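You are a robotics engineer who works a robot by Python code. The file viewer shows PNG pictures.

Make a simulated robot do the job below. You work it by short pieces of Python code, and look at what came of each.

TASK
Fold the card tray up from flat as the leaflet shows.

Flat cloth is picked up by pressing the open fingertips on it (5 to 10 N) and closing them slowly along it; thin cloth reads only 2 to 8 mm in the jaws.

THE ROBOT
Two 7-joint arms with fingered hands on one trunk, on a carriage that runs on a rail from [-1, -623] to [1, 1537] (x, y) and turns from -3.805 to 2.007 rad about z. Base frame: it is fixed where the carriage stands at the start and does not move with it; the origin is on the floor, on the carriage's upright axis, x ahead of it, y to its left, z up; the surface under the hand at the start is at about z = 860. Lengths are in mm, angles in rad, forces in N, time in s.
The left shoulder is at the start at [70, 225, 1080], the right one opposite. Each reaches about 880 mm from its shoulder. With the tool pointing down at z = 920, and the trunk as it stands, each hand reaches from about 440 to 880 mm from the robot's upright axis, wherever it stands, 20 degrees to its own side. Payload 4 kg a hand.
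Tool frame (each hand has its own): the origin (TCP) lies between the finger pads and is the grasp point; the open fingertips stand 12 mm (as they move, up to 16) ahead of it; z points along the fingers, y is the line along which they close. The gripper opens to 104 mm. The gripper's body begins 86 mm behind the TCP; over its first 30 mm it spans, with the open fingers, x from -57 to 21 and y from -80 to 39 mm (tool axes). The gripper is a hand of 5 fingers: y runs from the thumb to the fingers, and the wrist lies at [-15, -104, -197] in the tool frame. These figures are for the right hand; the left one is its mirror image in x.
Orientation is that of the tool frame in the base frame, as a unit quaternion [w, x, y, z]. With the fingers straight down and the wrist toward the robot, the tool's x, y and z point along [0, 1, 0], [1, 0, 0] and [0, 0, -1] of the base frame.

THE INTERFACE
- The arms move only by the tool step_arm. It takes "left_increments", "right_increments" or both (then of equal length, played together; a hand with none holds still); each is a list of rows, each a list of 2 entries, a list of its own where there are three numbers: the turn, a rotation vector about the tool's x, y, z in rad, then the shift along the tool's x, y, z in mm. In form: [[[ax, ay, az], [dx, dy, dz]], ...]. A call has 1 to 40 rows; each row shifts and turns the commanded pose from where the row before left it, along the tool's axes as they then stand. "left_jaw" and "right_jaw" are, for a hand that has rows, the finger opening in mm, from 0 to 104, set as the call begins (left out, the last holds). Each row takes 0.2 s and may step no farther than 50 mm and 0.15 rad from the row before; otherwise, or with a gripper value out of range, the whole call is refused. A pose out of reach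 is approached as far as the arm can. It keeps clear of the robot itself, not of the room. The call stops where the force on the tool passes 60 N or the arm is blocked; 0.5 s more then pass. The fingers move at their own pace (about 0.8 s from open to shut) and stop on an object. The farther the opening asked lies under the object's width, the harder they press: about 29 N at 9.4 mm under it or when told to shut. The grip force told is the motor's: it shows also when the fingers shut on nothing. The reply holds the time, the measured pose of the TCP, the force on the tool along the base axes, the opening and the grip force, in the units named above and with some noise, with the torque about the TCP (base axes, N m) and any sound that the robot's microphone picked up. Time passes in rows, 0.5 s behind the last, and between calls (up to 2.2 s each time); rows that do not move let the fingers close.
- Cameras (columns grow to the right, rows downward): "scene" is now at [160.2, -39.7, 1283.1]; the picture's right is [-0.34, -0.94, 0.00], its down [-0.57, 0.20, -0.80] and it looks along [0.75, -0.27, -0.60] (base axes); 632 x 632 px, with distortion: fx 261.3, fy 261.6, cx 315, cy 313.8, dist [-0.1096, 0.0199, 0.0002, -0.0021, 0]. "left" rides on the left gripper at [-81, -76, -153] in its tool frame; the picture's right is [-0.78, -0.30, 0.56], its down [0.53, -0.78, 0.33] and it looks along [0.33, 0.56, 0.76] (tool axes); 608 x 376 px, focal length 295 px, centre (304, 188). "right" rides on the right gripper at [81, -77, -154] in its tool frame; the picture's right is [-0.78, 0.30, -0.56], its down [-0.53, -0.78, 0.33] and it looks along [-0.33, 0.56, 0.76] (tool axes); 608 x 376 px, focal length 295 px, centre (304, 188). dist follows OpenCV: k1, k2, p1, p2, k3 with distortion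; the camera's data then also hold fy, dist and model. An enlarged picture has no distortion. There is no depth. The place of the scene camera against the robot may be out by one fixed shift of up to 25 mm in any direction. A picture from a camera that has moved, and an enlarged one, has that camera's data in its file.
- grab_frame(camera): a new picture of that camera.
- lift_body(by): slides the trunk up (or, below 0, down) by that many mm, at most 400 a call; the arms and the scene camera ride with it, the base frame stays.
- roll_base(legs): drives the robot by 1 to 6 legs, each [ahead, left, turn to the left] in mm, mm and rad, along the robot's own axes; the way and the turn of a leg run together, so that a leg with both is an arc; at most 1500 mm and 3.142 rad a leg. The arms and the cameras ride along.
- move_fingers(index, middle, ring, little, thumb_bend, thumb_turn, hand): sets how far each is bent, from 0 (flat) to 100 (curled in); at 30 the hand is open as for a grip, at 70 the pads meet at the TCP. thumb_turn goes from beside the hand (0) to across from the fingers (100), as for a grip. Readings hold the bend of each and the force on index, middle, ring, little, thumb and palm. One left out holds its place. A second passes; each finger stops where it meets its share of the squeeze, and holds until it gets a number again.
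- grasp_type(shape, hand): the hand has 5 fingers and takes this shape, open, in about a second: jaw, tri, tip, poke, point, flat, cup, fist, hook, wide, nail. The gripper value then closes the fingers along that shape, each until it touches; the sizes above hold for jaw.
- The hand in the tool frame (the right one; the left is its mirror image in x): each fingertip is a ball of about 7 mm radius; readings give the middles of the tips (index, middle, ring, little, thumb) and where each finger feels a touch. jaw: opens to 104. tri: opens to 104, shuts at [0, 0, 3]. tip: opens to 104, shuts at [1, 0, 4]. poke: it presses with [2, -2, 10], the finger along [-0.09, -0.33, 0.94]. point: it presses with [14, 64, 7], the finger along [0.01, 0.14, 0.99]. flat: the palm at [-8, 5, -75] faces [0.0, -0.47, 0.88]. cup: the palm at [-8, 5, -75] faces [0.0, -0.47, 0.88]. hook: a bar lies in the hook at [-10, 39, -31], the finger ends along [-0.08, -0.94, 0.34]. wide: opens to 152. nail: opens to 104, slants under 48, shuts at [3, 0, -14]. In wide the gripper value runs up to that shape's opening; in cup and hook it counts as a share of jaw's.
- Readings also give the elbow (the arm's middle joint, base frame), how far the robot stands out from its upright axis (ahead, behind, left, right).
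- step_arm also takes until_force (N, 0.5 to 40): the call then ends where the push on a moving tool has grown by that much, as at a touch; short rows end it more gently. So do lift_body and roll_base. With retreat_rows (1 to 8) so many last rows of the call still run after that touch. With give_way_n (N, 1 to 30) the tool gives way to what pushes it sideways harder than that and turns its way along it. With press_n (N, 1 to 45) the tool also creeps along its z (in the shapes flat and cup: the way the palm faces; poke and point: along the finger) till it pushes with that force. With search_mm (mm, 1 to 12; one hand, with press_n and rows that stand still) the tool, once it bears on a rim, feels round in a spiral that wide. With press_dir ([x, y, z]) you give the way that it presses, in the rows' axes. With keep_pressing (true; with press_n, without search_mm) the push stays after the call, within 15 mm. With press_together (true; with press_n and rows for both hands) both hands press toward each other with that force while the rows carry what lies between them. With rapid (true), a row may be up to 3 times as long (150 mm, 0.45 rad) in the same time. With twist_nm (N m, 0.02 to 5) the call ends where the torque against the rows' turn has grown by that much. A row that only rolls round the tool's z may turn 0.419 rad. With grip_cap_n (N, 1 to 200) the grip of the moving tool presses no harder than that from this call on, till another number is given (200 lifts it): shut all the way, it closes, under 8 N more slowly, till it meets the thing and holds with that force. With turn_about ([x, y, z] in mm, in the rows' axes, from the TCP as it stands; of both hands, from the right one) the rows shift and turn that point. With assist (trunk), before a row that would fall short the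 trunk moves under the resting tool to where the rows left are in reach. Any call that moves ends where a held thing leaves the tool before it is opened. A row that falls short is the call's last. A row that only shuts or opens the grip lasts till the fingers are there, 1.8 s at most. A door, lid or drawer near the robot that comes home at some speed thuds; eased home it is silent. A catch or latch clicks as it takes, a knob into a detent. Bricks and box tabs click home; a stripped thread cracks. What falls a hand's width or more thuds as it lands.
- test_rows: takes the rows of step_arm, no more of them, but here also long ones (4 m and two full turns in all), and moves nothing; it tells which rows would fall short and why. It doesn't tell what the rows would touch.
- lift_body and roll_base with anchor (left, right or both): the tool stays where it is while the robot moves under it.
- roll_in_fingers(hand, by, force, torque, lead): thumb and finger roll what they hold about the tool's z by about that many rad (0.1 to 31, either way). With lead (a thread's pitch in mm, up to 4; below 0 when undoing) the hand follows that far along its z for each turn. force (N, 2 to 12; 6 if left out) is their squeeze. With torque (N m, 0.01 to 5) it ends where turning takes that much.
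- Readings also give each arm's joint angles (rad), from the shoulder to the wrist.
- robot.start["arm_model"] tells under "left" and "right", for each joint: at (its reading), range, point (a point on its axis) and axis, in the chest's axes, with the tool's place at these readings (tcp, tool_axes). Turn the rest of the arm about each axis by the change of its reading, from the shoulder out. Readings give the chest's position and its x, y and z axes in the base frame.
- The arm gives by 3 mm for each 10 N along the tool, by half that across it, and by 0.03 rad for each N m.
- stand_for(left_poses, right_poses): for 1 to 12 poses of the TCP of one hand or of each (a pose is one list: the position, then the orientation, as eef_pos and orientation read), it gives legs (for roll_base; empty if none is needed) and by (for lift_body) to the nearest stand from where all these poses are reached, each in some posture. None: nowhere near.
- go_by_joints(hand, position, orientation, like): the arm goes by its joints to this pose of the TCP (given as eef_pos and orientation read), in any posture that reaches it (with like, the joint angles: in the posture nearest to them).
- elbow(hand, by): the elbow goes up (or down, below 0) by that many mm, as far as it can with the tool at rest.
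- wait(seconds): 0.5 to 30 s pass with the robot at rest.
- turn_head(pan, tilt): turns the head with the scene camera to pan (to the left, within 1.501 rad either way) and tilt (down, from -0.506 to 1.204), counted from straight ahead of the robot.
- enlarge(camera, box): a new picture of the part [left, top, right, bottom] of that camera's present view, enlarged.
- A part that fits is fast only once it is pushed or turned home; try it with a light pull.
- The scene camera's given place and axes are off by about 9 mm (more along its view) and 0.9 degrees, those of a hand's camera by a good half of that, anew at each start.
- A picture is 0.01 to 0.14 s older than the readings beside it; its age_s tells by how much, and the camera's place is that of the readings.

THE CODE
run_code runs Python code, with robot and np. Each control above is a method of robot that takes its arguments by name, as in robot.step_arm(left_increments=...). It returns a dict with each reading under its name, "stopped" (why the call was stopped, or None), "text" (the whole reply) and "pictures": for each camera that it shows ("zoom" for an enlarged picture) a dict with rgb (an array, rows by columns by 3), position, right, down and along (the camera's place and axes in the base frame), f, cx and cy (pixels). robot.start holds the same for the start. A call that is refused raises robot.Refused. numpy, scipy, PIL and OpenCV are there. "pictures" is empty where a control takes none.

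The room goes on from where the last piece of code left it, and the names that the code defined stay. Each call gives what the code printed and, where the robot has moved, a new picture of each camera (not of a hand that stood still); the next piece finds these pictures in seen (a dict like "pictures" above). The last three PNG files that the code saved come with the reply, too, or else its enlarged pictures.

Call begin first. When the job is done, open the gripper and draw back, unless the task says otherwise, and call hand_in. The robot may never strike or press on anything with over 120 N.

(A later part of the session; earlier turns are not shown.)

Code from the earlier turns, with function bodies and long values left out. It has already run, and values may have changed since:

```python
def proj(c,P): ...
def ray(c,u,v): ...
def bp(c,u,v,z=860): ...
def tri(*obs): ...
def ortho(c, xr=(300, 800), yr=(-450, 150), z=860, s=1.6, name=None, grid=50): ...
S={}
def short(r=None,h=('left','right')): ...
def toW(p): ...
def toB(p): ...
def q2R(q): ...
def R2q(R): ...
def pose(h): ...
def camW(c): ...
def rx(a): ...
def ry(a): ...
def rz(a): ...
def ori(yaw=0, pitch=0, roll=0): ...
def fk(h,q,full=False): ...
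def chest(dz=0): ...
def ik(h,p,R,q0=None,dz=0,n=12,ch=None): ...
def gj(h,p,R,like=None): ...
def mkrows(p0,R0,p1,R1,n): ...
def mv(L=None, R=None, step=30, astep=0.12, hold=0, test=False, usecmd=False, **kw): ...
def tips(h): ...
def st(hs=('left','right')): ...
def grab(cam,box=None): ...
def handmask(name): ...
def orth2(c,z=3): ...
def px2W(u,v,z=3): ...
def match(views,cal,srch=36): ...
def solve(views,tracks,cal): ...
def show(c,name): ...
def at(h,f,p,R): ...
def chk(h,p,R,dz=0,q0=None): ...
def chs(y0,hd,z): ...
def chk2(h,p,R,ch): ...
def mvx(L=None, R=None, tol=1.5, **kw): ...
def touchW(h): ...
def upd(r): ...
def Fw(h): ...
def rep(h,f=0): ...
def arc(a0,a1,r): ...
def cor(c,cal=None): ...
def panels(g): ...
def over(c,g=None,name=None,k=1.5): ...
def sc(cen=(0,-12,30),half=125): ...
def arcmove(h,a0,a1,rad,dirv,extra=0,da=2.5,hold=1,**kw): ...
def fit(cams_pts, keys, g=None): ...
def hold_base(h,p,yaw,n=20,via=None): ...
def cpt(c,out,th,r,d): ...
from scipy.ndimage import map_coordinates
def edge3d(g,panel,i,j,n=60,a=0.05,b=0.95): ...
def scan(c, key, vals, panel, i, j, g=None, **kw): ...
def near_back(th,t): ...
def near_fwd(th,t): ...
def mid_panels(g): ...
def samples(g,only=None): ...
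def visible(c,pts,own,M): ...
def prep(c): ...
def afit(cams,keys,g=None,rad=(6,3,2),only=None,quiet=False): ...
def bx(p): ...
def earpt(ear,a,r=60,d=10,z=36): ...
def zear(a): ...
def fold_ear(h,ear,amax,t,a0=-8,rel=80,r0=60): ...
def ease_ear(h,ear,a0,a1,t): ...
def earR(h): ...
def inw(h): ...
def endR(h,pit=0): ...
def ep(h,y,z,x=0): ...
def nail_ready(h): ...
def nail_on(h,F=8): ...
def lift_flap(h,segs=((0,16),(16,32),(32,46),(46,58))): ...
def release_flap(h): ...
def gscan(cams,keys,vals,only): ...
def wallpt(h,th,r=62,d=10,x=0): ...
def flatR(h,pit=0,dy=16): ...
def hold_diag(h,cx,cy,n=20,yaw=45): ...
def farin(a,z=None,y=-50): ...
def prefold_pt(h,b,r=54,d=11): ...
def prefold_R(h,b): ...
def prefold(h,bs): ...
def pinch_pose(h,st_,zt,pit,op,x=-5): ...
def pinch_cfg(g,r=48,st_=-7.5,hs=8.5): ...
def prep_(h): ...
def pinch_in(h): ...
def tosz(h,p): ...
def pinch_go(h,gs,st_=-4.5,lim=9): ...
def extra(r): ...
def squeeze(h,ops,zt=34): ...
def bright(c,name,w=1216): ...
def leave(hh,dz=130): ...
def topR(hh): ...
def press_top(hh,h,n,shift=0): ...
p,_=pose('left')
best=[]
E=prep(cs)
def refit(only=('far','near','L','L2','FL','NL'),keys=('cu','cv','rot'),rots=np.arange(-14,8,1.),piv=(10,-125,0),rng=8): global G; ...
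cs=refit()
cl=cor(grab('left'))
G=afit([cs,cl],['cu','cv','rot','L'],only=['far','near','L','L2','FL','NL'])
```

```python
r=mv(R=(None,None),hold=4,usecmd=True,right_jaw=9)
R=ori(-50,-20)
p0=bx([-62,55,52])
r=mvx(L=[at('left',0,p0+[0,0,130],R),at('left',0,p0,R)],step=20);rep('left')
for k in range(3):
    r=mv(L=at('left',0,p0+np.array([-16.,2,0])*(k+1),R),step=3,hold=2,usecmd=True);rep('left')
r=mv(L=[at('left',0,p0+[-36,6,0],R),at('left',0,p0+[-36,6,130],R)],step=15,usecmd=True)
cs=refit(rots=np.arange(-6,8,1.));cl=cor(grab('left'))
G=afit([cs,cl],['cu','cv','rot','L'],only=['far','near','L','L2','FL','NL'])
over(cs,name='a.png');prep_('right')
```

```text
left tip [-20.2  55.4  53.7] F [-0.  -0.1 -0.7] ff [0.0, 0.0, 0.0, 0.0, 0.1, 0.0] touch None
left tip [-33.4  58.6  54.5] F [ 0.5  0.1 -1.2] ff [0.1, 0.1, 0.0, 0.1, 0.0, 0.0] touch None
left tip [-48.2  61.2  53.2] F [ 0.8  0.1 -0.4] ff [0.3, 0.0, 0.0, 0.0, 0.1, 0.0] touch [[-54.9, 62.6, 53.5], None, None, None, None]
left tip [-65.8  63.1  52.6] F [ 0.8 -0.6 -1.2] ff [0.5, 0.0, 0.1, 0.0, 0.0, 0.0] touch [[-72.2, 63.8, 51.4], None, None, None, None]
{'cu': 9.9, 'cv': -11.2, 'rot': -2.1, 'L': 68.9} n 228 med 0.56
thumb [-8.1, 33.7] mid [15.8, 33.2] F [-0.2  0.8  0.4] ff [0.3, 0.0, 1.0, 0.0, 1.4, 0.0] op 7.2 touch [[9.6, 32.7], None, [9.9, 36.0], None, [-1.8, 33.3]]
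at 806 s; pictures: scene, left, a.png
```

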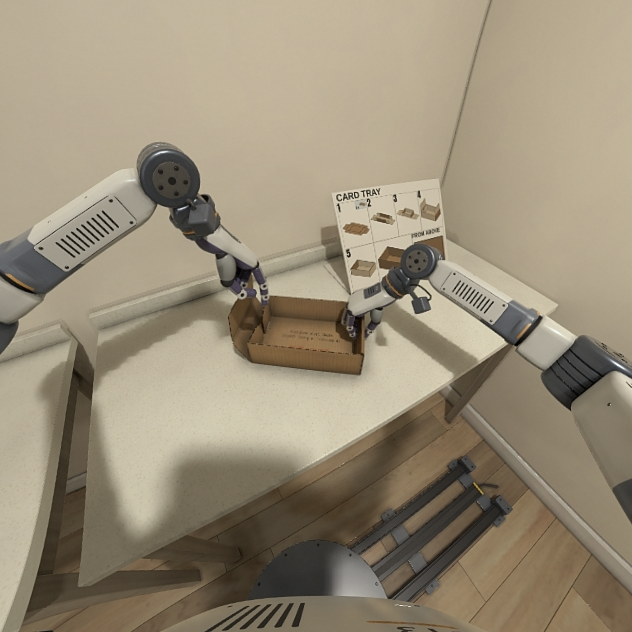

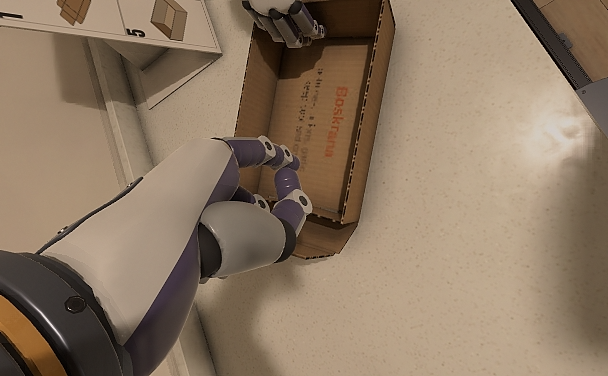

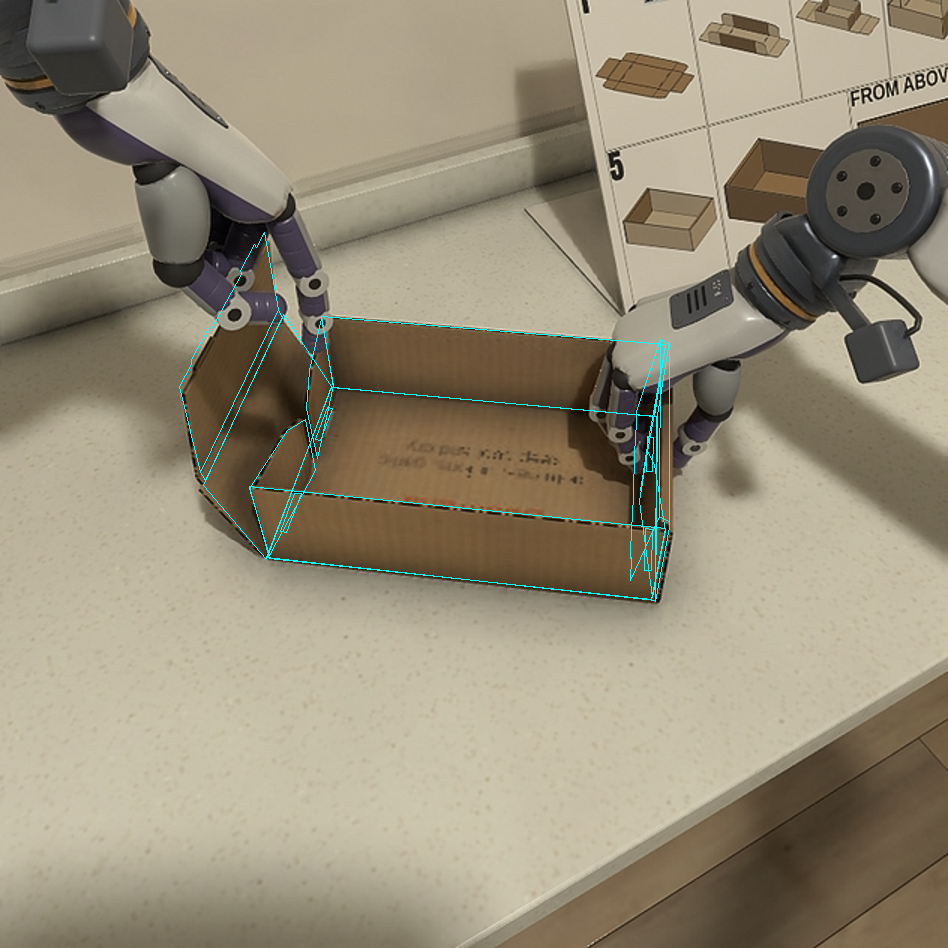

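```python
r=mvx(L=(bx([-10,30,200]),ori(-42+G['rot'],0.9)))
r=upd(robot.grasp_type(shape='wide',hand='left'));r=mv(L=(None,None),hold=12,left_jaw=104);print(S['left_fingertips'])
hold_diag('left',-10,38,22,yaw=42)
h='right'
r=mv(R=pinch_pose(h,-5,36,0,22,x=10),step=2,hold=4,right_jaw=22);prep_(h)
r=mvx(R=pinch_pose(h,-5,40,6,36,x=5),step=3,right_jaw=36);prep_(h)
r=mv(R=pinch_pose(h,-5,44,16,50,x=5),step=3,hold=3,right_jaw=50,usecmd=True);prep_(h)
r=mv(R=pinch_pose(h,-5,46,30,66,x=5),step=3,hold=3,right_jaw=66,usecmd=True);prep_(h)
r=mv(R=[pinch_pose(h,-30,48,36,66,x=5),pinch_pose(h,-45,70,36,66,x=5),pinch_pose(h,-70,150,28,66,x=5)],step=6,hold=2,usecmd=True);prep_(h)
r=upd(robot.grasp_type(shape='flat',hand=h));r=upd(robot.wait(seconds=2))
G.update(R=70,R1=35,R2=90)
cs=sc((0,-135,50),45);cr=cor(grab('right'))
G=afit([sc(),cor(grab('left'))],['cu','cv','rot'],only=['far','near','L','L2'])
G=afit([cs,cr],['R','R2'],only=['R','R2'],rad=(12,6,3))
over(cs,name='a.png');show(cor(grab('scene',[355,335,395,375])),'b.png')
```

```text
[[-5.4, 53.7, 4.2], [11.3, 59.1, 4.1], [27.5, 59.1, 0.2], [43.7, 57.1, -18.4], [-0.5, -57.7, 1.7]]
[[ 35.59 -14.27  18.86]
 [ 51.11  -6.06  19.13]
 [ 62.34   5.59  23.1 ]
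 [ 71.93  18.75  41.73]
 [-40.87  66.93  19.54]]
left tip [ 37.9 -15.6  11.2] F [-4.2  4.6 23.3] ff [0.0, 15.0, 0.1, 0.0, 7.6, 0.0] touch [None, [52.8, -10.9, 3.4], None, None, [-40.4, 66.6, 3.7]]
thumb [-7.2, 37.1] mid [32.8, 36.1] F [ 0.6 -1.1  1.4] ff [0.0, 0.0, 0.6, 0.0, 2.4, 0.0] op 21.2 touch [None, None, [21.2, 39.1], None, [0.7, 36.9]]
thumb [-6.0, 39.1] mid [45.6, 44.0] F [ 1.  -4.3  1.4] ff [0.0, 0.0, 0.1, 0.0, 4.4, 0.1] op 35.7 touch [None, None, None, None, [-0.2, 38.9]]
thumb [-6.5, 41.6] mid [57.7, 59.1] F [-0.6 -3.3 -0.5] ff [0.1, 0.1, 0.0, 0.0, 3.4, 0.0] op 51.0 touch [None, None, None, None, [-0.3, 41.3]]
thumb [-6.2, 45.4] mid [65.6, 84.8] F [-0.7 -3.5 -2.3] ff [0.0, 0.1, 0.1, 0.1, 3.3, 0.0] op 66.5 touch [None, None, None, None, [-0.6, 44.4]]
thumb [-67.1, 147.5] mid [3.9, 184.2] F [ 0.  -0.2 -1. ] ff [0.1, 0.0, 0.0, 0.0, 0.0, 0.0] op 64.7 touch []
{'cu': 10.7, 'cv': -11.3, 'rot': -3.2} n 162 med 0.29
{'R': 75.9, 'R2': 85.4} n 55 med 1.65
at 837 s; pictures: scene, right, left, a.png, b.png
```

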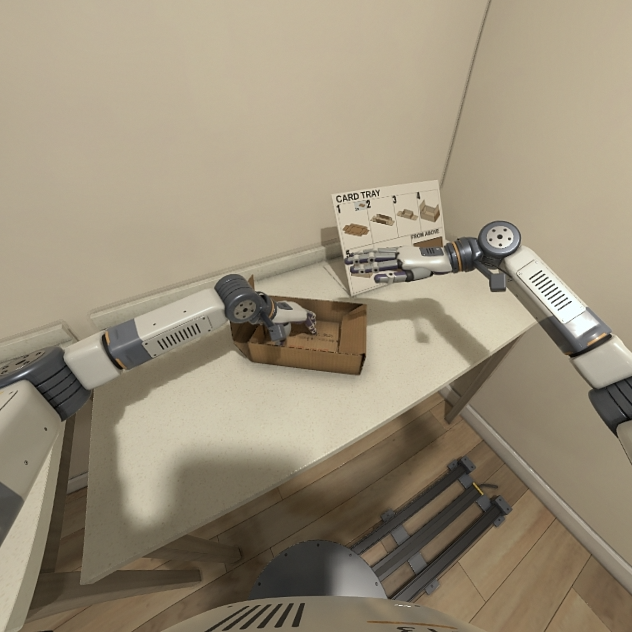

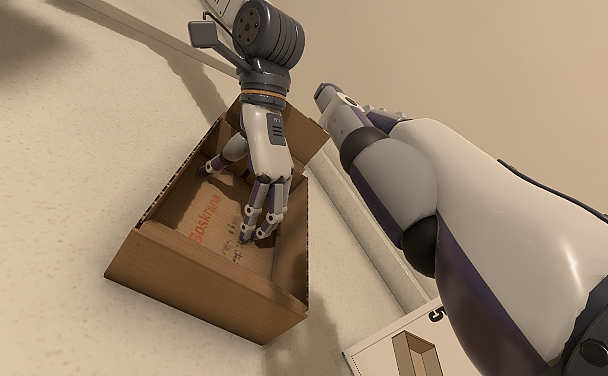

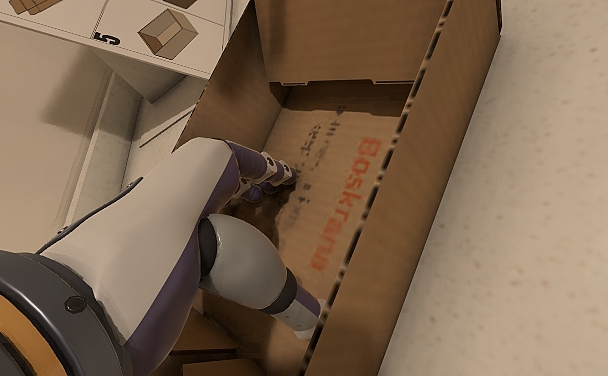

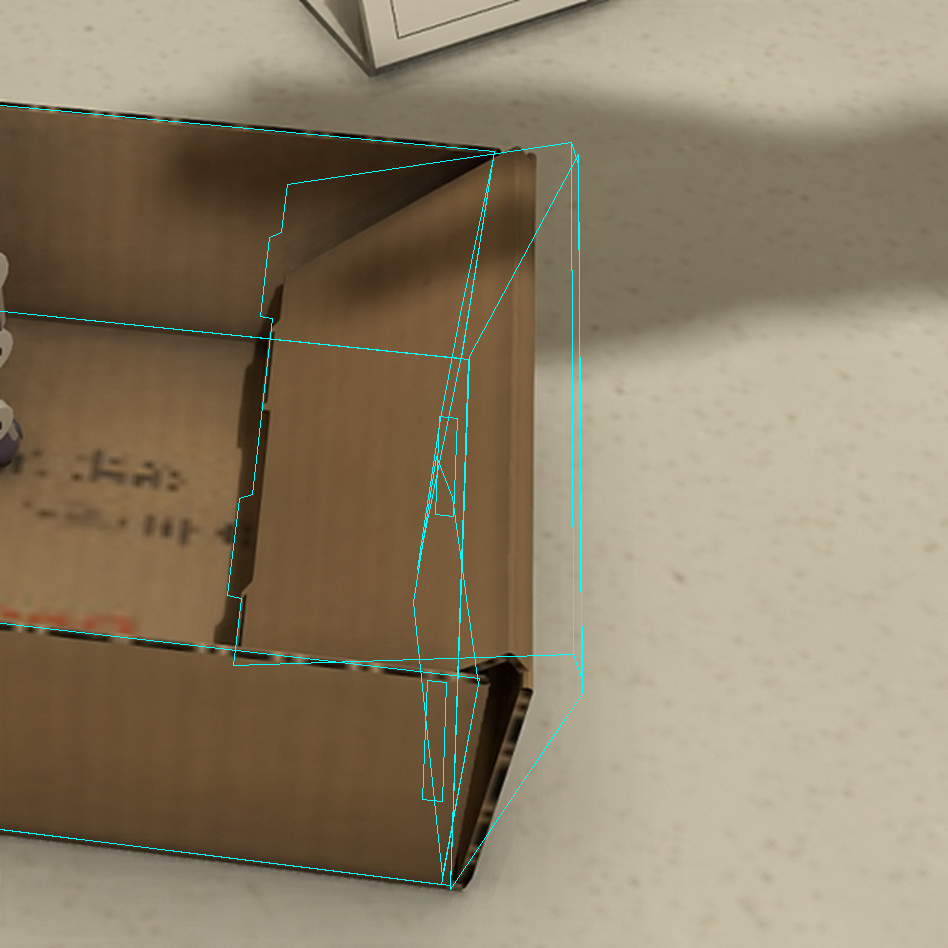

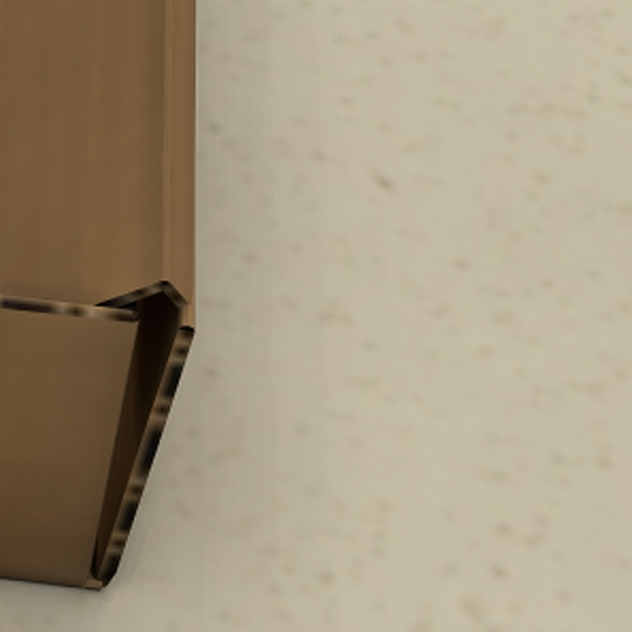

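```python
G.update(R=83,R1=42,R2=95)
r=mvx(R=pinch_pose(h,-40,150,10,46,x=-8))
r=upd(robot.grasp_type(shape='tri',hand=h));r=mv(R=(None,None),hold=12,right_jaw=46);print(S['right_fingertips'],S['right_bend'])
def tri_in(h):
    K=h[0].upper()
    r=mvx(**{K:[pinch_pose(h,-28,110,10,46,x=-8),pinch_pose(h,-26,75,10,46,x=-8)]},step=15);prep_(h)
    for s,z in((-22,56),(-10,55),(-5.5,55)):
        r=mv(**{K:pinch_pose(h,s,z,10,46,x=-8)},step=4,hold=2,usecmd=True);prep_(h)
    for op,pit in((38,6),(30,3),(22,0),(15,0)):
        r=mv(**{K:pinch_pose(h,-5.5,55,pit,op,x=-8)},step=3,astep=0.04,hold=3,usecmd=True,**{h+'_jaw':op});prep_(h)
        if sum(S[h+'_finger forces'][:4])>10:break
tri_in(h)
cs=sc((0,-135,60),45);show(cs,'a.png');show(cor(grab('right',[150,120,430,330])),'b.png')
```

```text
[[8.2, 28.4, 4.5], [-8.7, 29.8, 2.4], [-24.6, -7.4, -55.2], [-36.5, -7.8, -61.6], [-0.1, -30.8, 2.7]] [53.0, 53.0, 95.0, 96.0, 50.0, 100.0]
thumb [-26.5, 74.3] mid [33.2, 84.9] F [ 0.1 -0.7  0.1] ff [0.0, 0.0, 0.0, 0.1, 0.0, 0.1] op 46.1 touch []
thumb [-23.7, 55.7] mid [36.0, 66.3] F [-1.1  0.1 -0.1] ff [0.1, 0.0, 0.0, 0.0, 0.0, 0.0] op 46.1 touch []
thumb [-12.4, 52.8] mid [47.8, 64.8] F [-0.2 -1.1  0.7] ff [0.0, 0.0, 0.1, 0.0, 0.6, 0.0] op 45.3 touch [None, None, None, None, [-4.9, 53.9]]
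thumb [-8.7, 54.6] mid [52.4, 65.6] F [ 0.9 -1.1  0.3] ff [0.0, 0.0, 0.1, 0.0, 1.2, 0.1] op 46.1 touch [None, None, None, None, [-1.5, 54.3]]
thumb [-11.0, 54.7] mid [45.6, 58.5] F [-0.1  0.1 -0.7] ff [0.1, 0.0, 0.0, 0.0, 1.0, 0.1] op 40.7 touch [None, None, None, None, [-4.3, 55.0]]
thumb [-11.3, 53.5] mid [37.6, 55.6] F [ 0.  -1.1  0.2] ff [0.0, 0.0, 0.0, 0.0, 1.0, 0.0] op 29.1 touch [None, None, None, None, [-4.0, 53.9]]
thumb [-7.5, 55.4] mid [28.4, 56.1] F [ 0.  -1.8 -0.7] ff [0.3, 0.0, 0.0, 0.0, 1.4, 0.0] op 21.7 touch [[22.4, 51.6], None, None, None, [-1.3, 55.8]]
thumb [-7.0, 54.0] mid [22.9, 53.9] F [ 0.3 -1.1  0.3] ff [0.7, 0.2, 0.0, 0.1, 1.8, 0.0] op 16.2 touch [[17.2, 51.4], None, None, None, [-0.3, 54.8]]
at 856 s; pictures: scene, right, a.png, b.png
```

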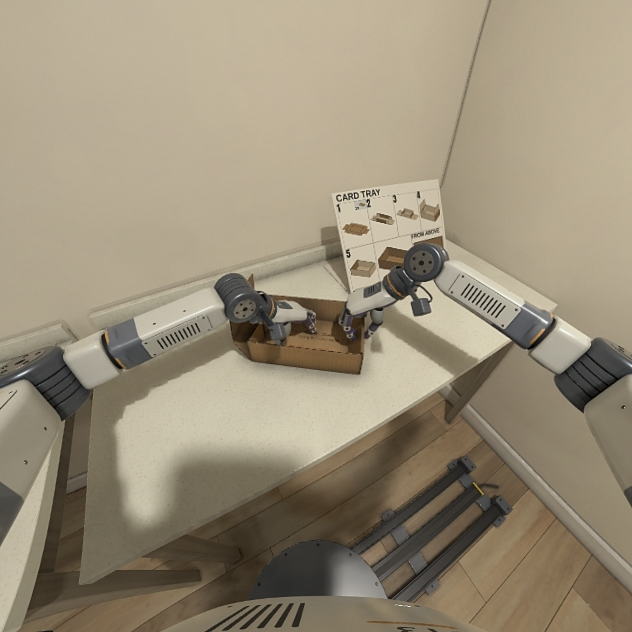

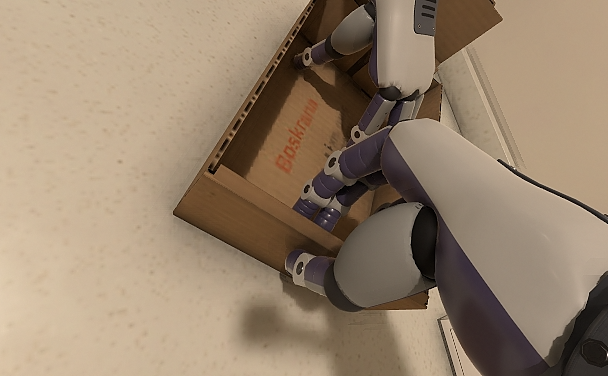

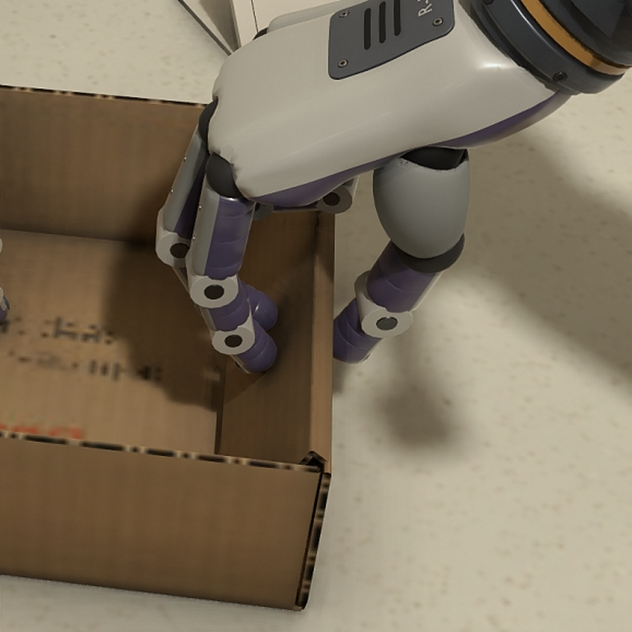

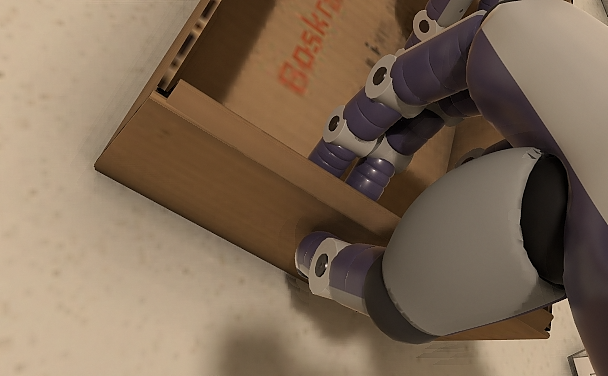

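```python
def tri_down(h,zs,op=15,lim=16,s=-5.0):
    K=h[0].upper()
    for z in zs:
        r=mv(**{K:pinch_pose(h,s,z,0,op,x=-8)},step=1,hold=3,usecmd=True);print(z,end=' ');prep_(h)
        if extra(r):print('   ',extra(r))
        if Fw(h)[2]>lim or r['stopped']:break
    return z
z=tri_down(h,[53,51,49,47,45,43,41,39],lim=14)
cs=sc((0,-135,60),45);show(cs,'a.png');bright(cor(grab('left',[270,0,440,110])),'b.png')
```

```text
53 thumb [-6.6, 53.6] mid [21.7, 53.3] F [-0.5 -1.7  1.7] ff [0.7, 0.3, 0.0, 0.0, 2.7, 0.0] op 15.7 touch [[15.5, 51.3], None, None, None, [-0.7, 53.9]]
51 thumb [-7.5, 51.4] mid [21.4, 51.5] F [ 0.8 -1.7  1.8] ff [1.1, 0.1, 0.0, 0.0, 2.7, 0.0] op 16.1 touch [[15.1, 49.1], None, None, None, [-0.7, 51.2]]
49 thumb [-7.2, 48.8] mid [20.3, 49.9] F [ 0.4 -2.9  2.6] ff [0.9, 0.1, 0.1, 0.0, 3.5, 0.0] op 15.5 touch [[13.8, 48.1], None, None, None, [-0.6, 49.4]]
47 thumb [-6.7, 46.0] mid [22.2, 46.7] F [ 0.1 -1.5  0.8] ff [1.1, 0.4, 0.1, 0.0, 3.2, 0.0] op 15.9 touch [[16.0, 44.1], [16.3, 45.3], None, None, [0.2, 46.5]]
45 thumb [-9.6, 45.7] mid [22.9, 43.8] F [ 0.8 -0.8  0.7] ff [0.7, 0.2, 0.1, 0.0, 1.1, 0.1] op 16.3 touch [[15.8, 42.9], None, None, None, [-2.5, 45.1]]
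43 thumb [-7.2, 42.6] mid [22.8, 41.7] F [ 1.1 -1.4  1.6] ff [0.9, 0.4, 0.1, 0.1, 2.3, 0.1] op 15.3 touch [[17.1, 40.2], [16.5, 41.1], None, None, [-1.3, 42.7]]
41 thumb [-7.6, 42.5] mid [23.7, 42.8] F [ 0.1 -1.2  4.6] ff [0.8, 0.1, 4.8, 0.1, 1.2, 0.0] op 15.9 touch [[17.3, 40.3], None, [4.9, 81.2], None, [-1.1, 41.7]]
39 thumb [-7.7, 40.2] mid [22.3, 39.1] F [ 0.  -1.1  5.1] ff [0.7, 0.3, 4.2, 0.1, 2.5, 0.1] op 12.7 touch [[16.6, 37.5], [16.3, 38.9], [4.9, 79.4], None, [-0.9, 39.9]]
at 869 s; pictures: scene, right, a.png, b.png
```

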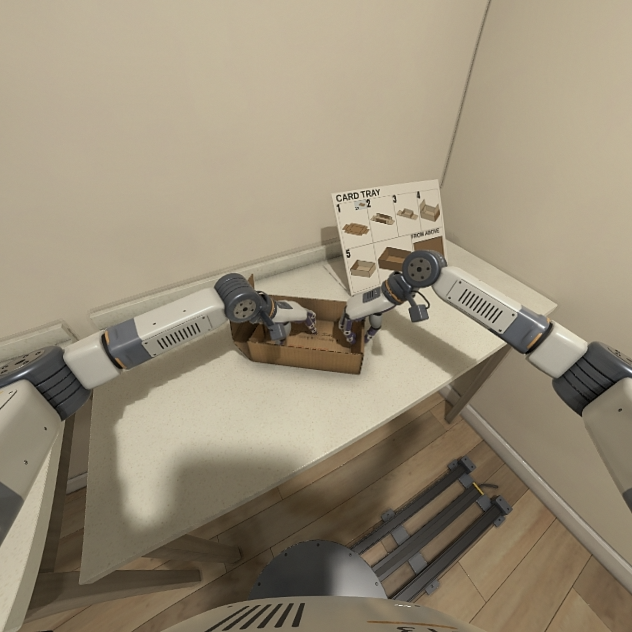

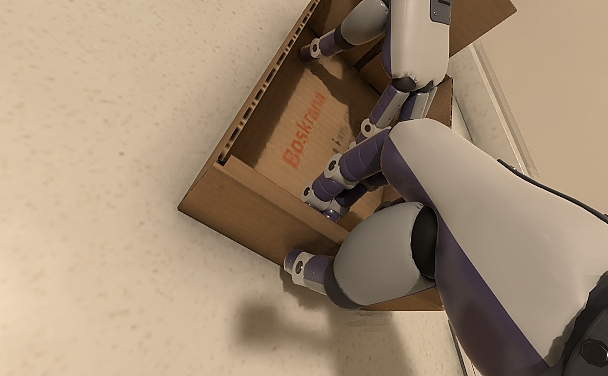

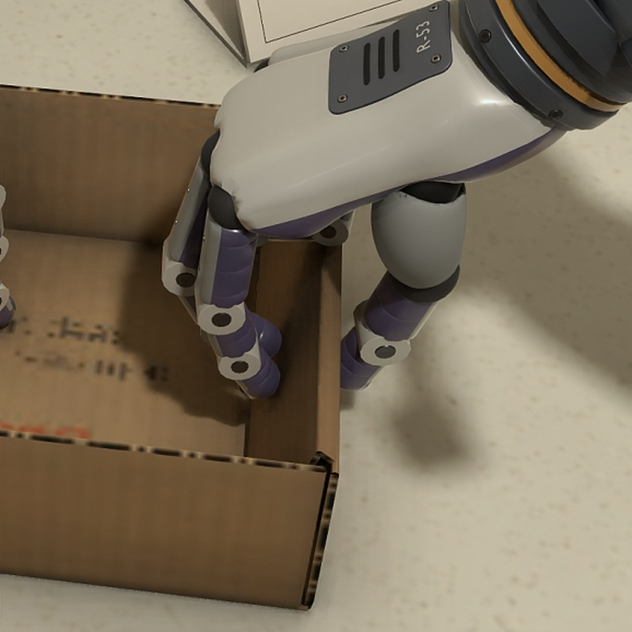

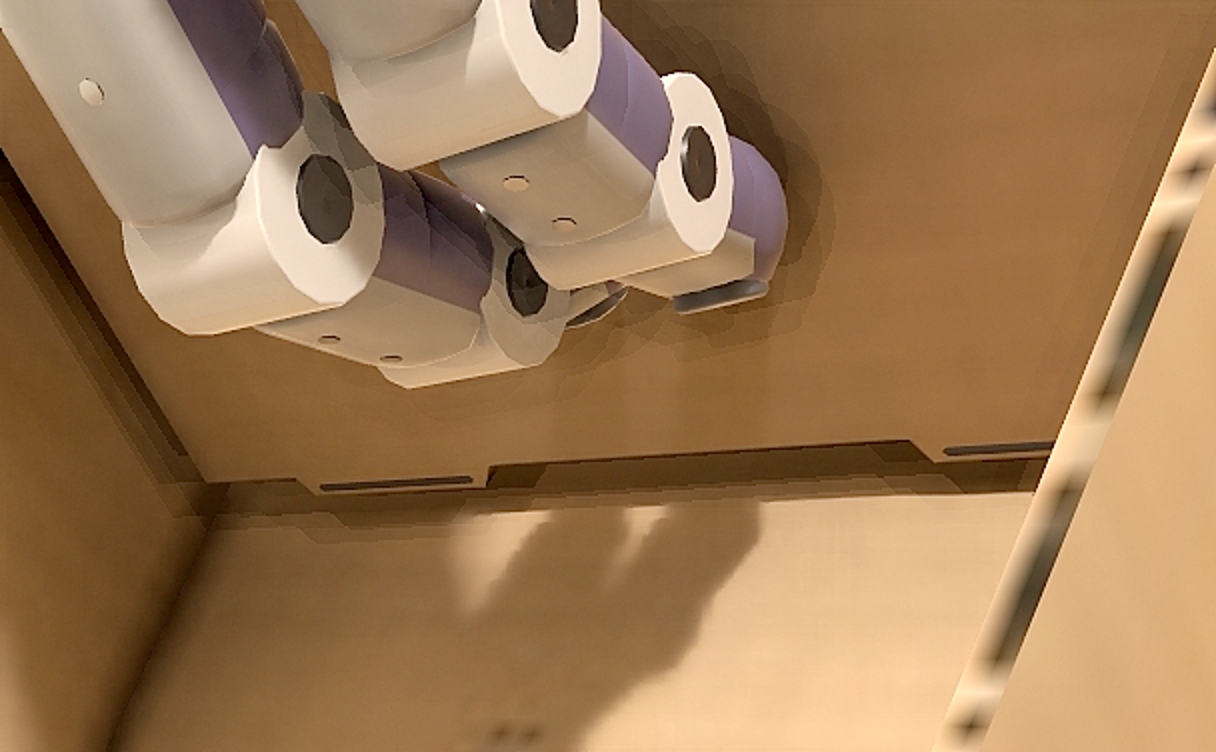

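```python
z=tri_down(h,[37,35,33,31,29,27,25],lim=15,s=-4.0)
print(S['right_fingertips'],S['right_bend'])
cs=sc((-40,-135,60),35);show(cs,'a.png');bright(cor(grab('left',[270,0,440,110])),'b.png')
```

```text
37 thumb [-6.9, 41.7] mid [23.8, 41.6] F [-0.4 -2.1  7.3] ff [0.6, 0.2, 7.1, 0.0, 2.6, 0.0] op 16.5 touch [[17.2, 39.1], [17.0, 39.2], [4.0, 81.7], None, [-1.9, 41.1]]
35 thumb [-5.5, 41.8] mid [25.9, 40.1] F [-0.8 -2.2  8.4] ff [0.5, 0.2, 10.2, 0.0, 2.4, 0.1] op 16.4 touch [[19.5, 38.9], None, [5.9, 82.9], None, [-0.3, 41.3]]
33 thumb [-6.2, 38.4] mid [24.6, 38.3] F [-0.2 -0.5 10.2] ff [0.7, 0.2, 10.1, 0.0, 3.6, 0.0] op 14.1 touch [[16.3, 35.2], None, [4.6, 80.7], None, [-0.3, 38.5]]
31 thumb [-7.2, 38.6] mid [25.3, 37.4] F [-2.2 -0.9 13.7] ff [0.5, 0.0, 14.4, 0.0, 2.2, 0.1] op 15.1 touch [[19.1, 35.3], None, [6.1, 80.0], None, [-0.9, 38.3]]
29 thumb [-6.1, 38.2] mid [26.5, 36.9] F [-1.4 -0.3 17. ] ff [0.3, 0.0, 16.7, 0.0, 2.3, 0.0] op 14.6 touch [[18.7, 36.1], None, [7.3, 80.2], None, [-0.1, 37.9]]
[[9.5, 12.6, 4.4], [-8.7, 14.5, 4.2], [-25.3, -6.4, -62.2], [-35.0, -7.5, -62.9], [0.3, -18.1, 2.9]] [65.0, 64.0, 99.0, 97.0, 63.0, 100.0]
at 877 s; pictures: scene, right, a.png, b.png
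```

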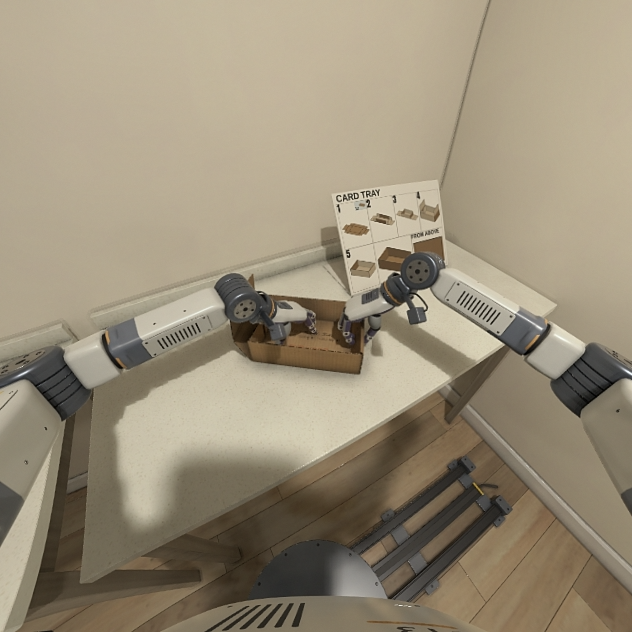

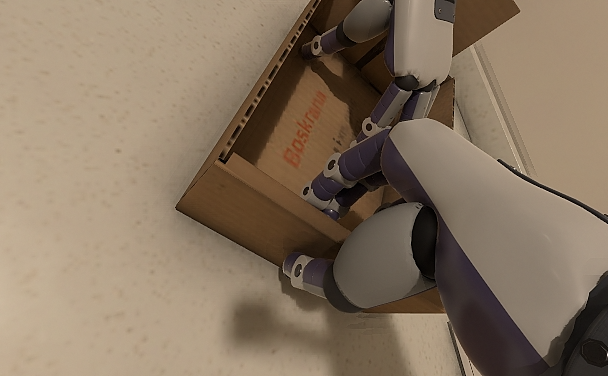

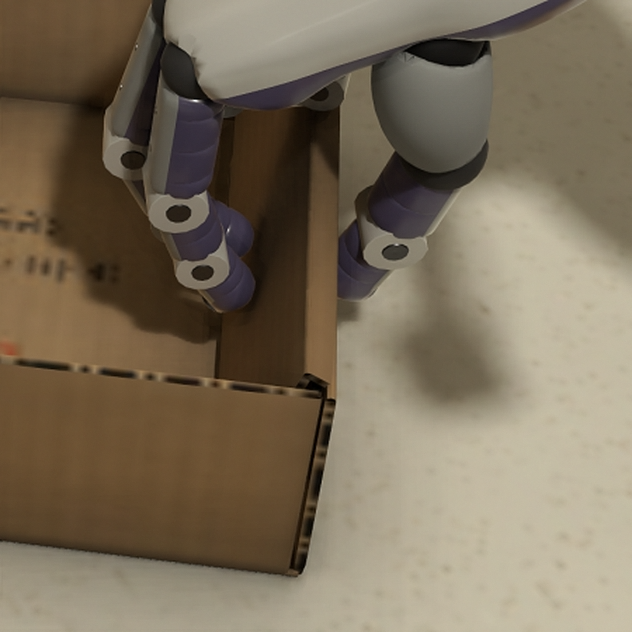

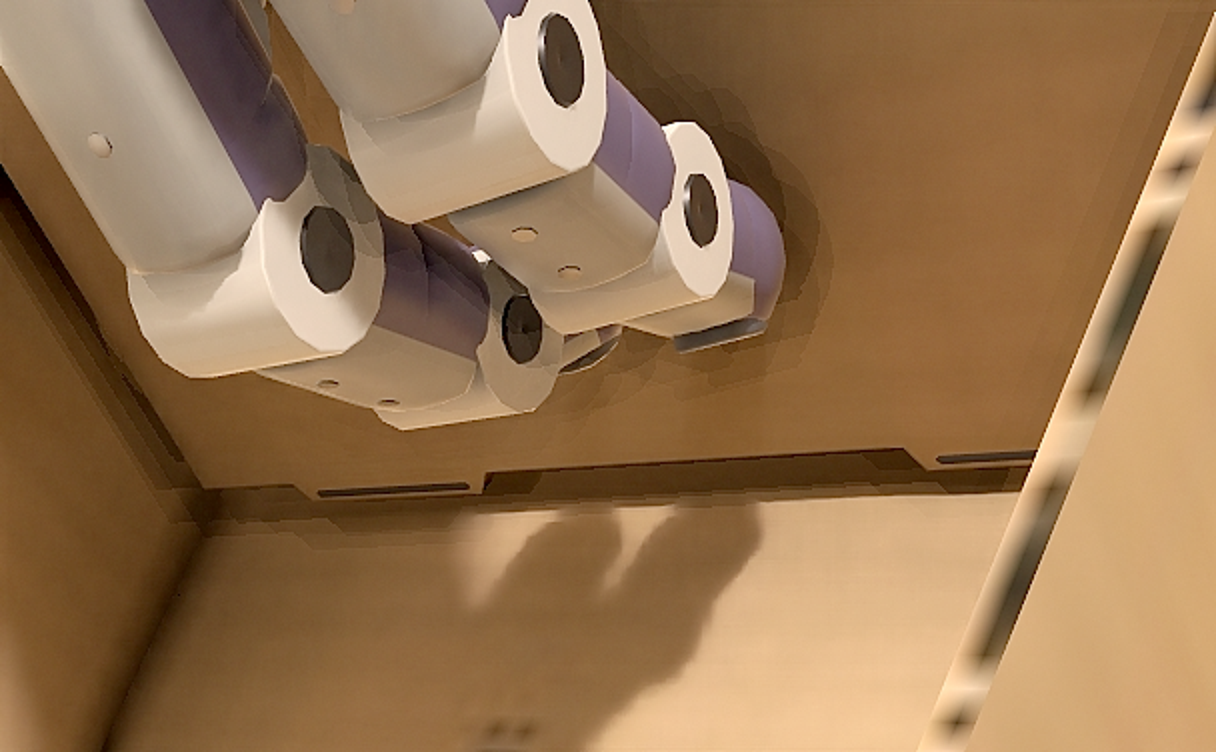

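```python
def tri_close(h,steps):
    K=h[0].upper()
    for op,geo,pit,z in steps:
        r=mv(**{K:pinch_pose(h,-4.0,z,pit,geo,x=-8)},step=1.5,astep=0.02,hold=4,usecmd=True,**{h+'_jaw':op});print(op,'grip',S[h+'_grip_force'],end=' ');prep_(h);print('   ',extra(r))
        if r['stopped'] or extra(r):break
tri_close(h,[(10,11,-4,27),(6,8.5,-6,26)])
cs=sc((-40,-135,60),35);show(cs,'a.png');bright(cor(grab('left',[270,0,440,110])),'b.png')
```

```text
10 grip 8.3 thumb [-6.8, 35.5] mid [18.2, 35.5] F [ 0.9  0.5 13.7] ff [0.8, 0.7, 13.1, 0.1, 10.0, 0.0] op 12.2 touch [[12.3, 32.4], [10.4, 34.2], [5.9, 79.5], None, [-1.1, 34.8]]
    []
6 grip 10.8 thumb [-8.4, 36.5] mid [12.9, 34.9] F [ 0.3 -0.8 14.9] ff [0.4, 0.9, 15.7, 0.1, 11.4, 0.0] op 9.9 touch [None, [6.9, 35.7], [5.7, 80.6], None, [-1.9, 36.4]]
    []
at 880 s; pictures: scene, right, a.png, b.png
```

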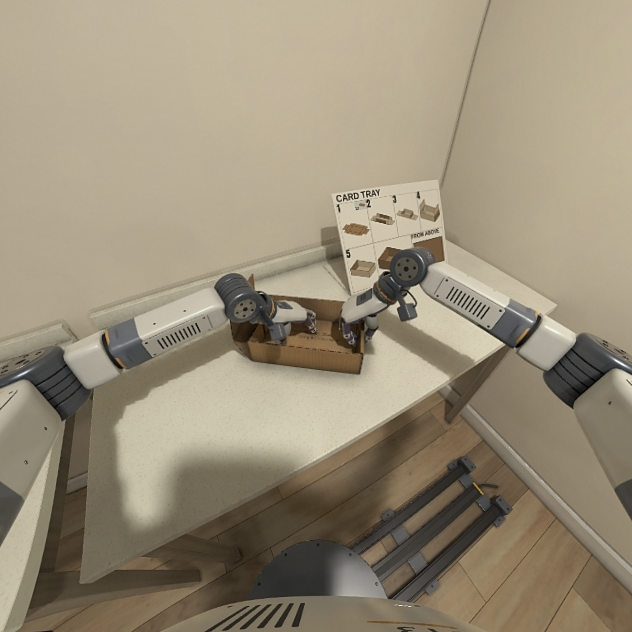

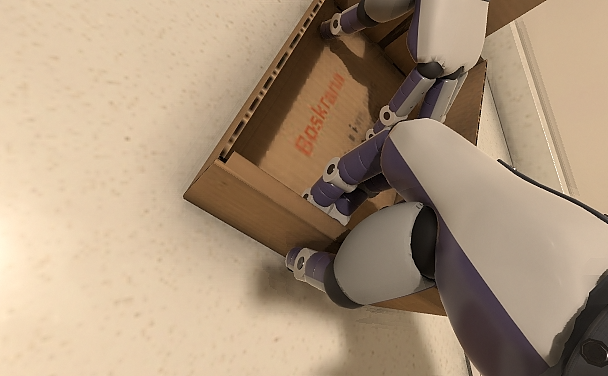

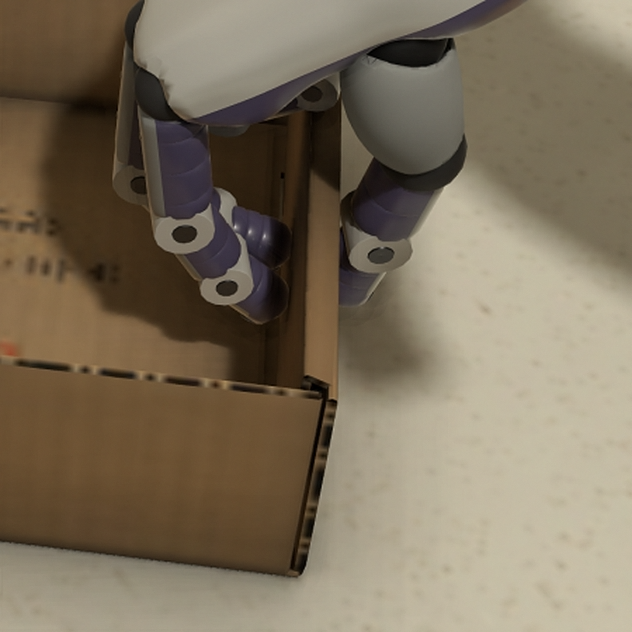

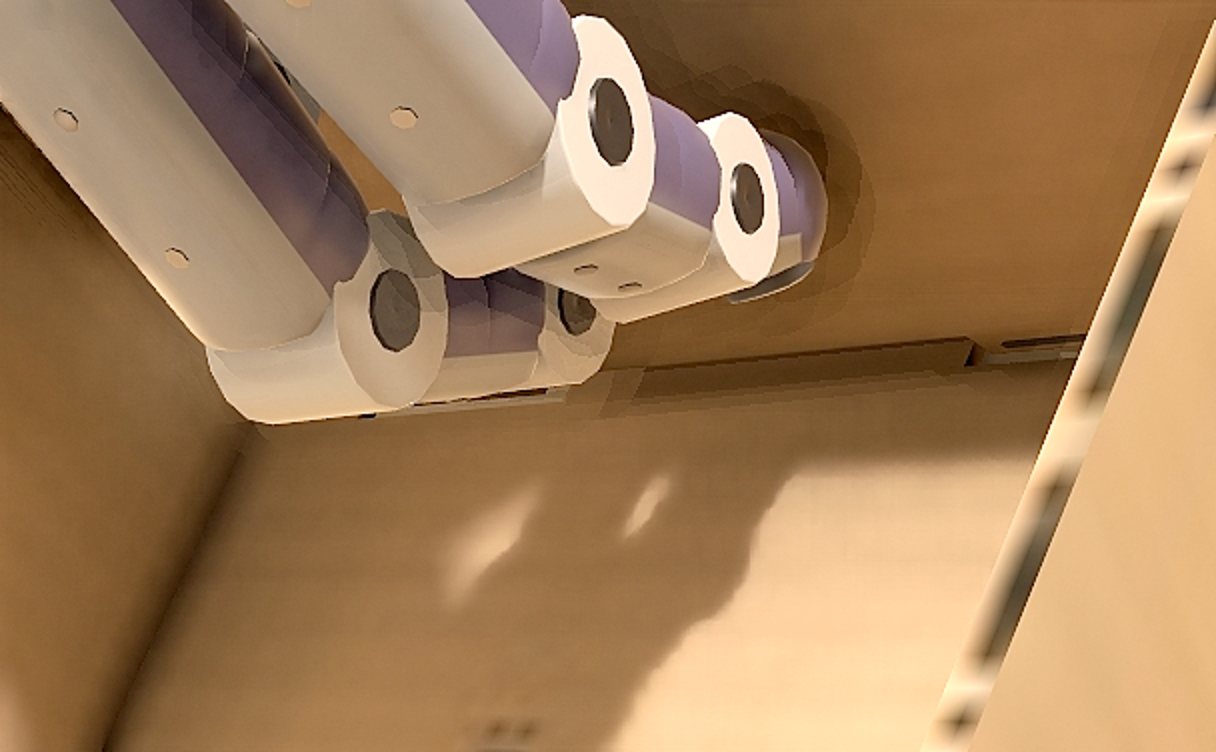

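```python
tri_close(h,[(6,8.5,-10,24.5),(6,8.5,-14,23),(6,8.5,-17,21)])
cs=sc((-40,-135,60),35);show(cs,'a.png');bright(cor(grab('left',[270,0,440,110])),'b.png')
```

```text
6 grip 12.1 thumb [-6.0, 34.5] mid [14.4, 32.4] F [ 0.  -3.8 17.3] ff [3.3, 2.5, 11.3, 0.0, 12.8, 0.0] op 9.3 touch [[8.5, 32.0], [8.2, 32.9], [7.4, 81.0], None, [-0.5, 33.3]]
    []
6 grip 14.8 thumb [-6.4, 32.5] mid [12.2, 28.0] F [ 0.1 -2.2 15.1] ff [5.0, 2.2, 9.9, 0.1, 13.0, 0.0] op 10.9 touch [[7.6, 27.5], [8.0, 28.1], [8.8, 78.1], None, [-0.6, 32.2]]
    []
6 grip 14.8 thumb [-5.3, 29.8] mid [14.4, 26.6] F [ 0.1 -2.8 16.4] ff [5.1, 2.6, 8.8, 0.0, 15.5, 0.0] op 10.7 touch [[9.0, 23.7], [8.6, 23.6], [11.6, 76.5], None, [-1.0, 30.6]]
    []
at 886 s; pictures: scene, right, a.png, b.png
```

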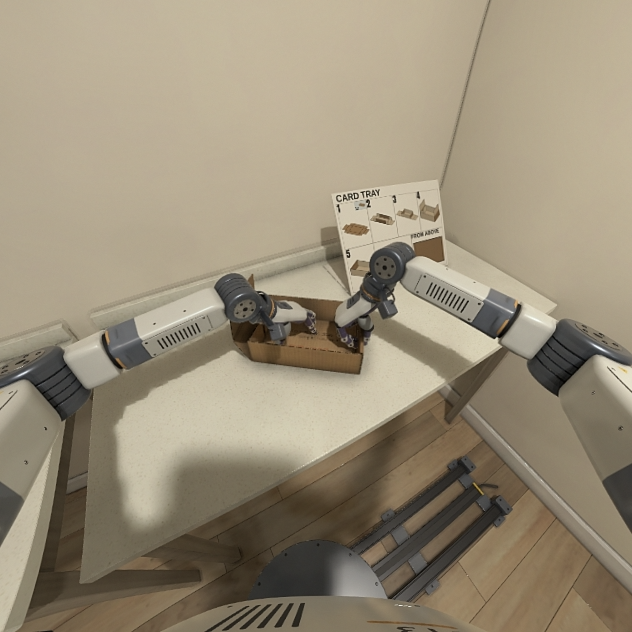

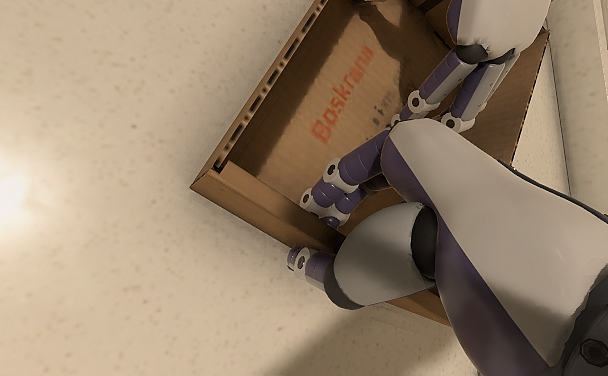

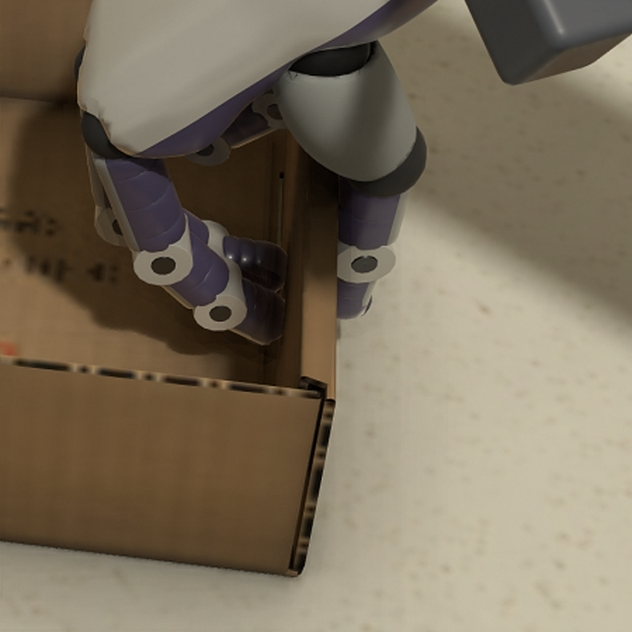

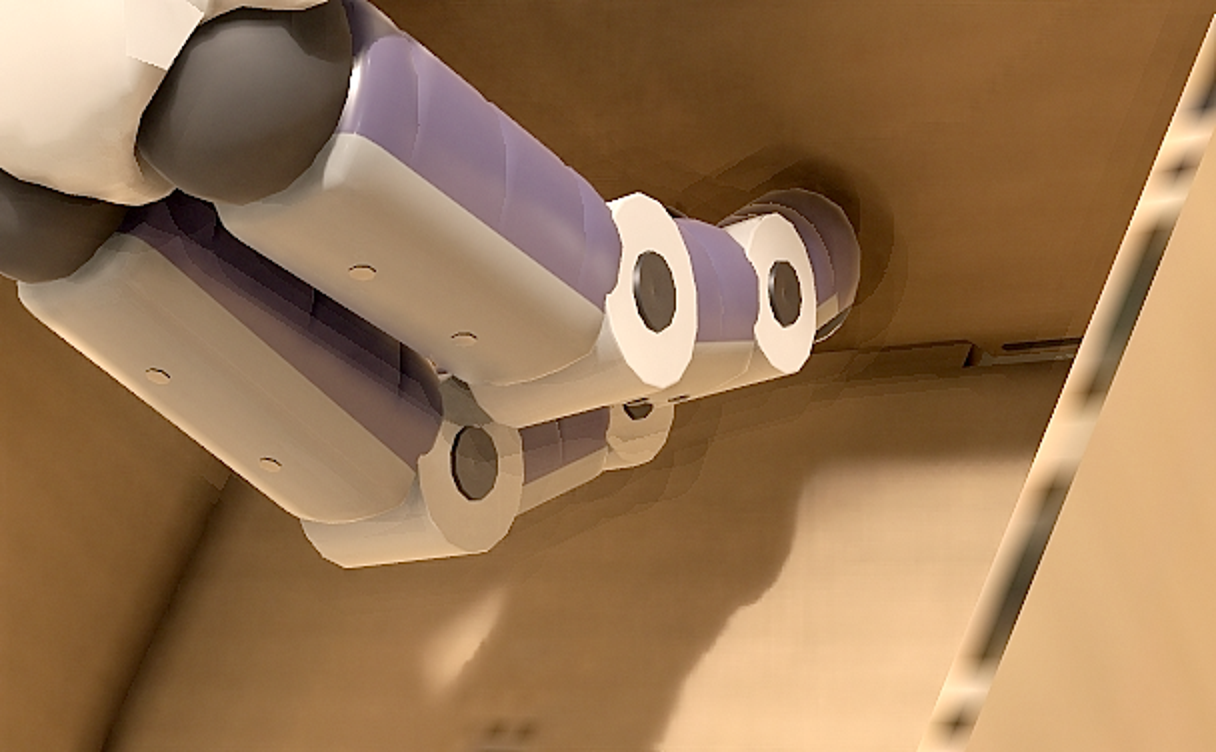

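```python
r=upd(robot.wait(seconds=8));print(extra(r));prep_(h)
p,Q=pose(h)
for op in(14,22):
    r=mv(R=pinch_pose(h,-5.5,27,-14,op,x=-8),step=1.5,astep=0.02,hold=4,usecmd=True,right_jaw=op);prep_(h);print(extra(r))
r=mv(R=[pinch_pose(h,-8,50,-5,22,x=-8)],step=4,astep=0.04,hold=3,usecmd=True);prep_(h);print(extra(r))
cs=sc((-40,-135,60),35);show(cs,'a.png');bright(cor(grab('left',[270,0,440,110])),'b.png')
```

```text
[]
thumb [-5.3, 29.9] mid [14.5, 26.6] F [ 0.3 -3.3 17.3] ff [5.1, 2.6, 8.6, 0.0, 15.5, 0.0] op 10.7 touch [[9.0, 24.5], [8.7, 24.1], [12.2, 76.8], None, [-0.2, 29.6]]
thumb [-6.3, 27.4] mid [17.7, 20.4] F [-0.3  2.8  0.6] ff [0.0, 0.0, 7.3, 0.0, 4.5, 0.0] op 12.8 touch [None, None, [10.1, 66.4], None, [0.0, 27.4]]
[]
thumb [-6.9, 26.3] mid [28.1, 18.1] F [ 1.1 -0.1  0.3] ff [0.2, 0.1, 0.1, 0.0, 1.1, 0.1] op 23.9 touch [None, None, None, None, [-1.2, 26.6]]
[]
thumb [-9.0, 50.4] mid [25.9, 45.0] F [-0.9 -0.   1. ] ff [0.3, 0.3, 0.0, 0.1, 1.0, 0.0] op 21.4 touch [None, None, None, None, [-1.7, 50.5]]
[]
at 900 s; pictures: scene, right, a.png, b.png
```

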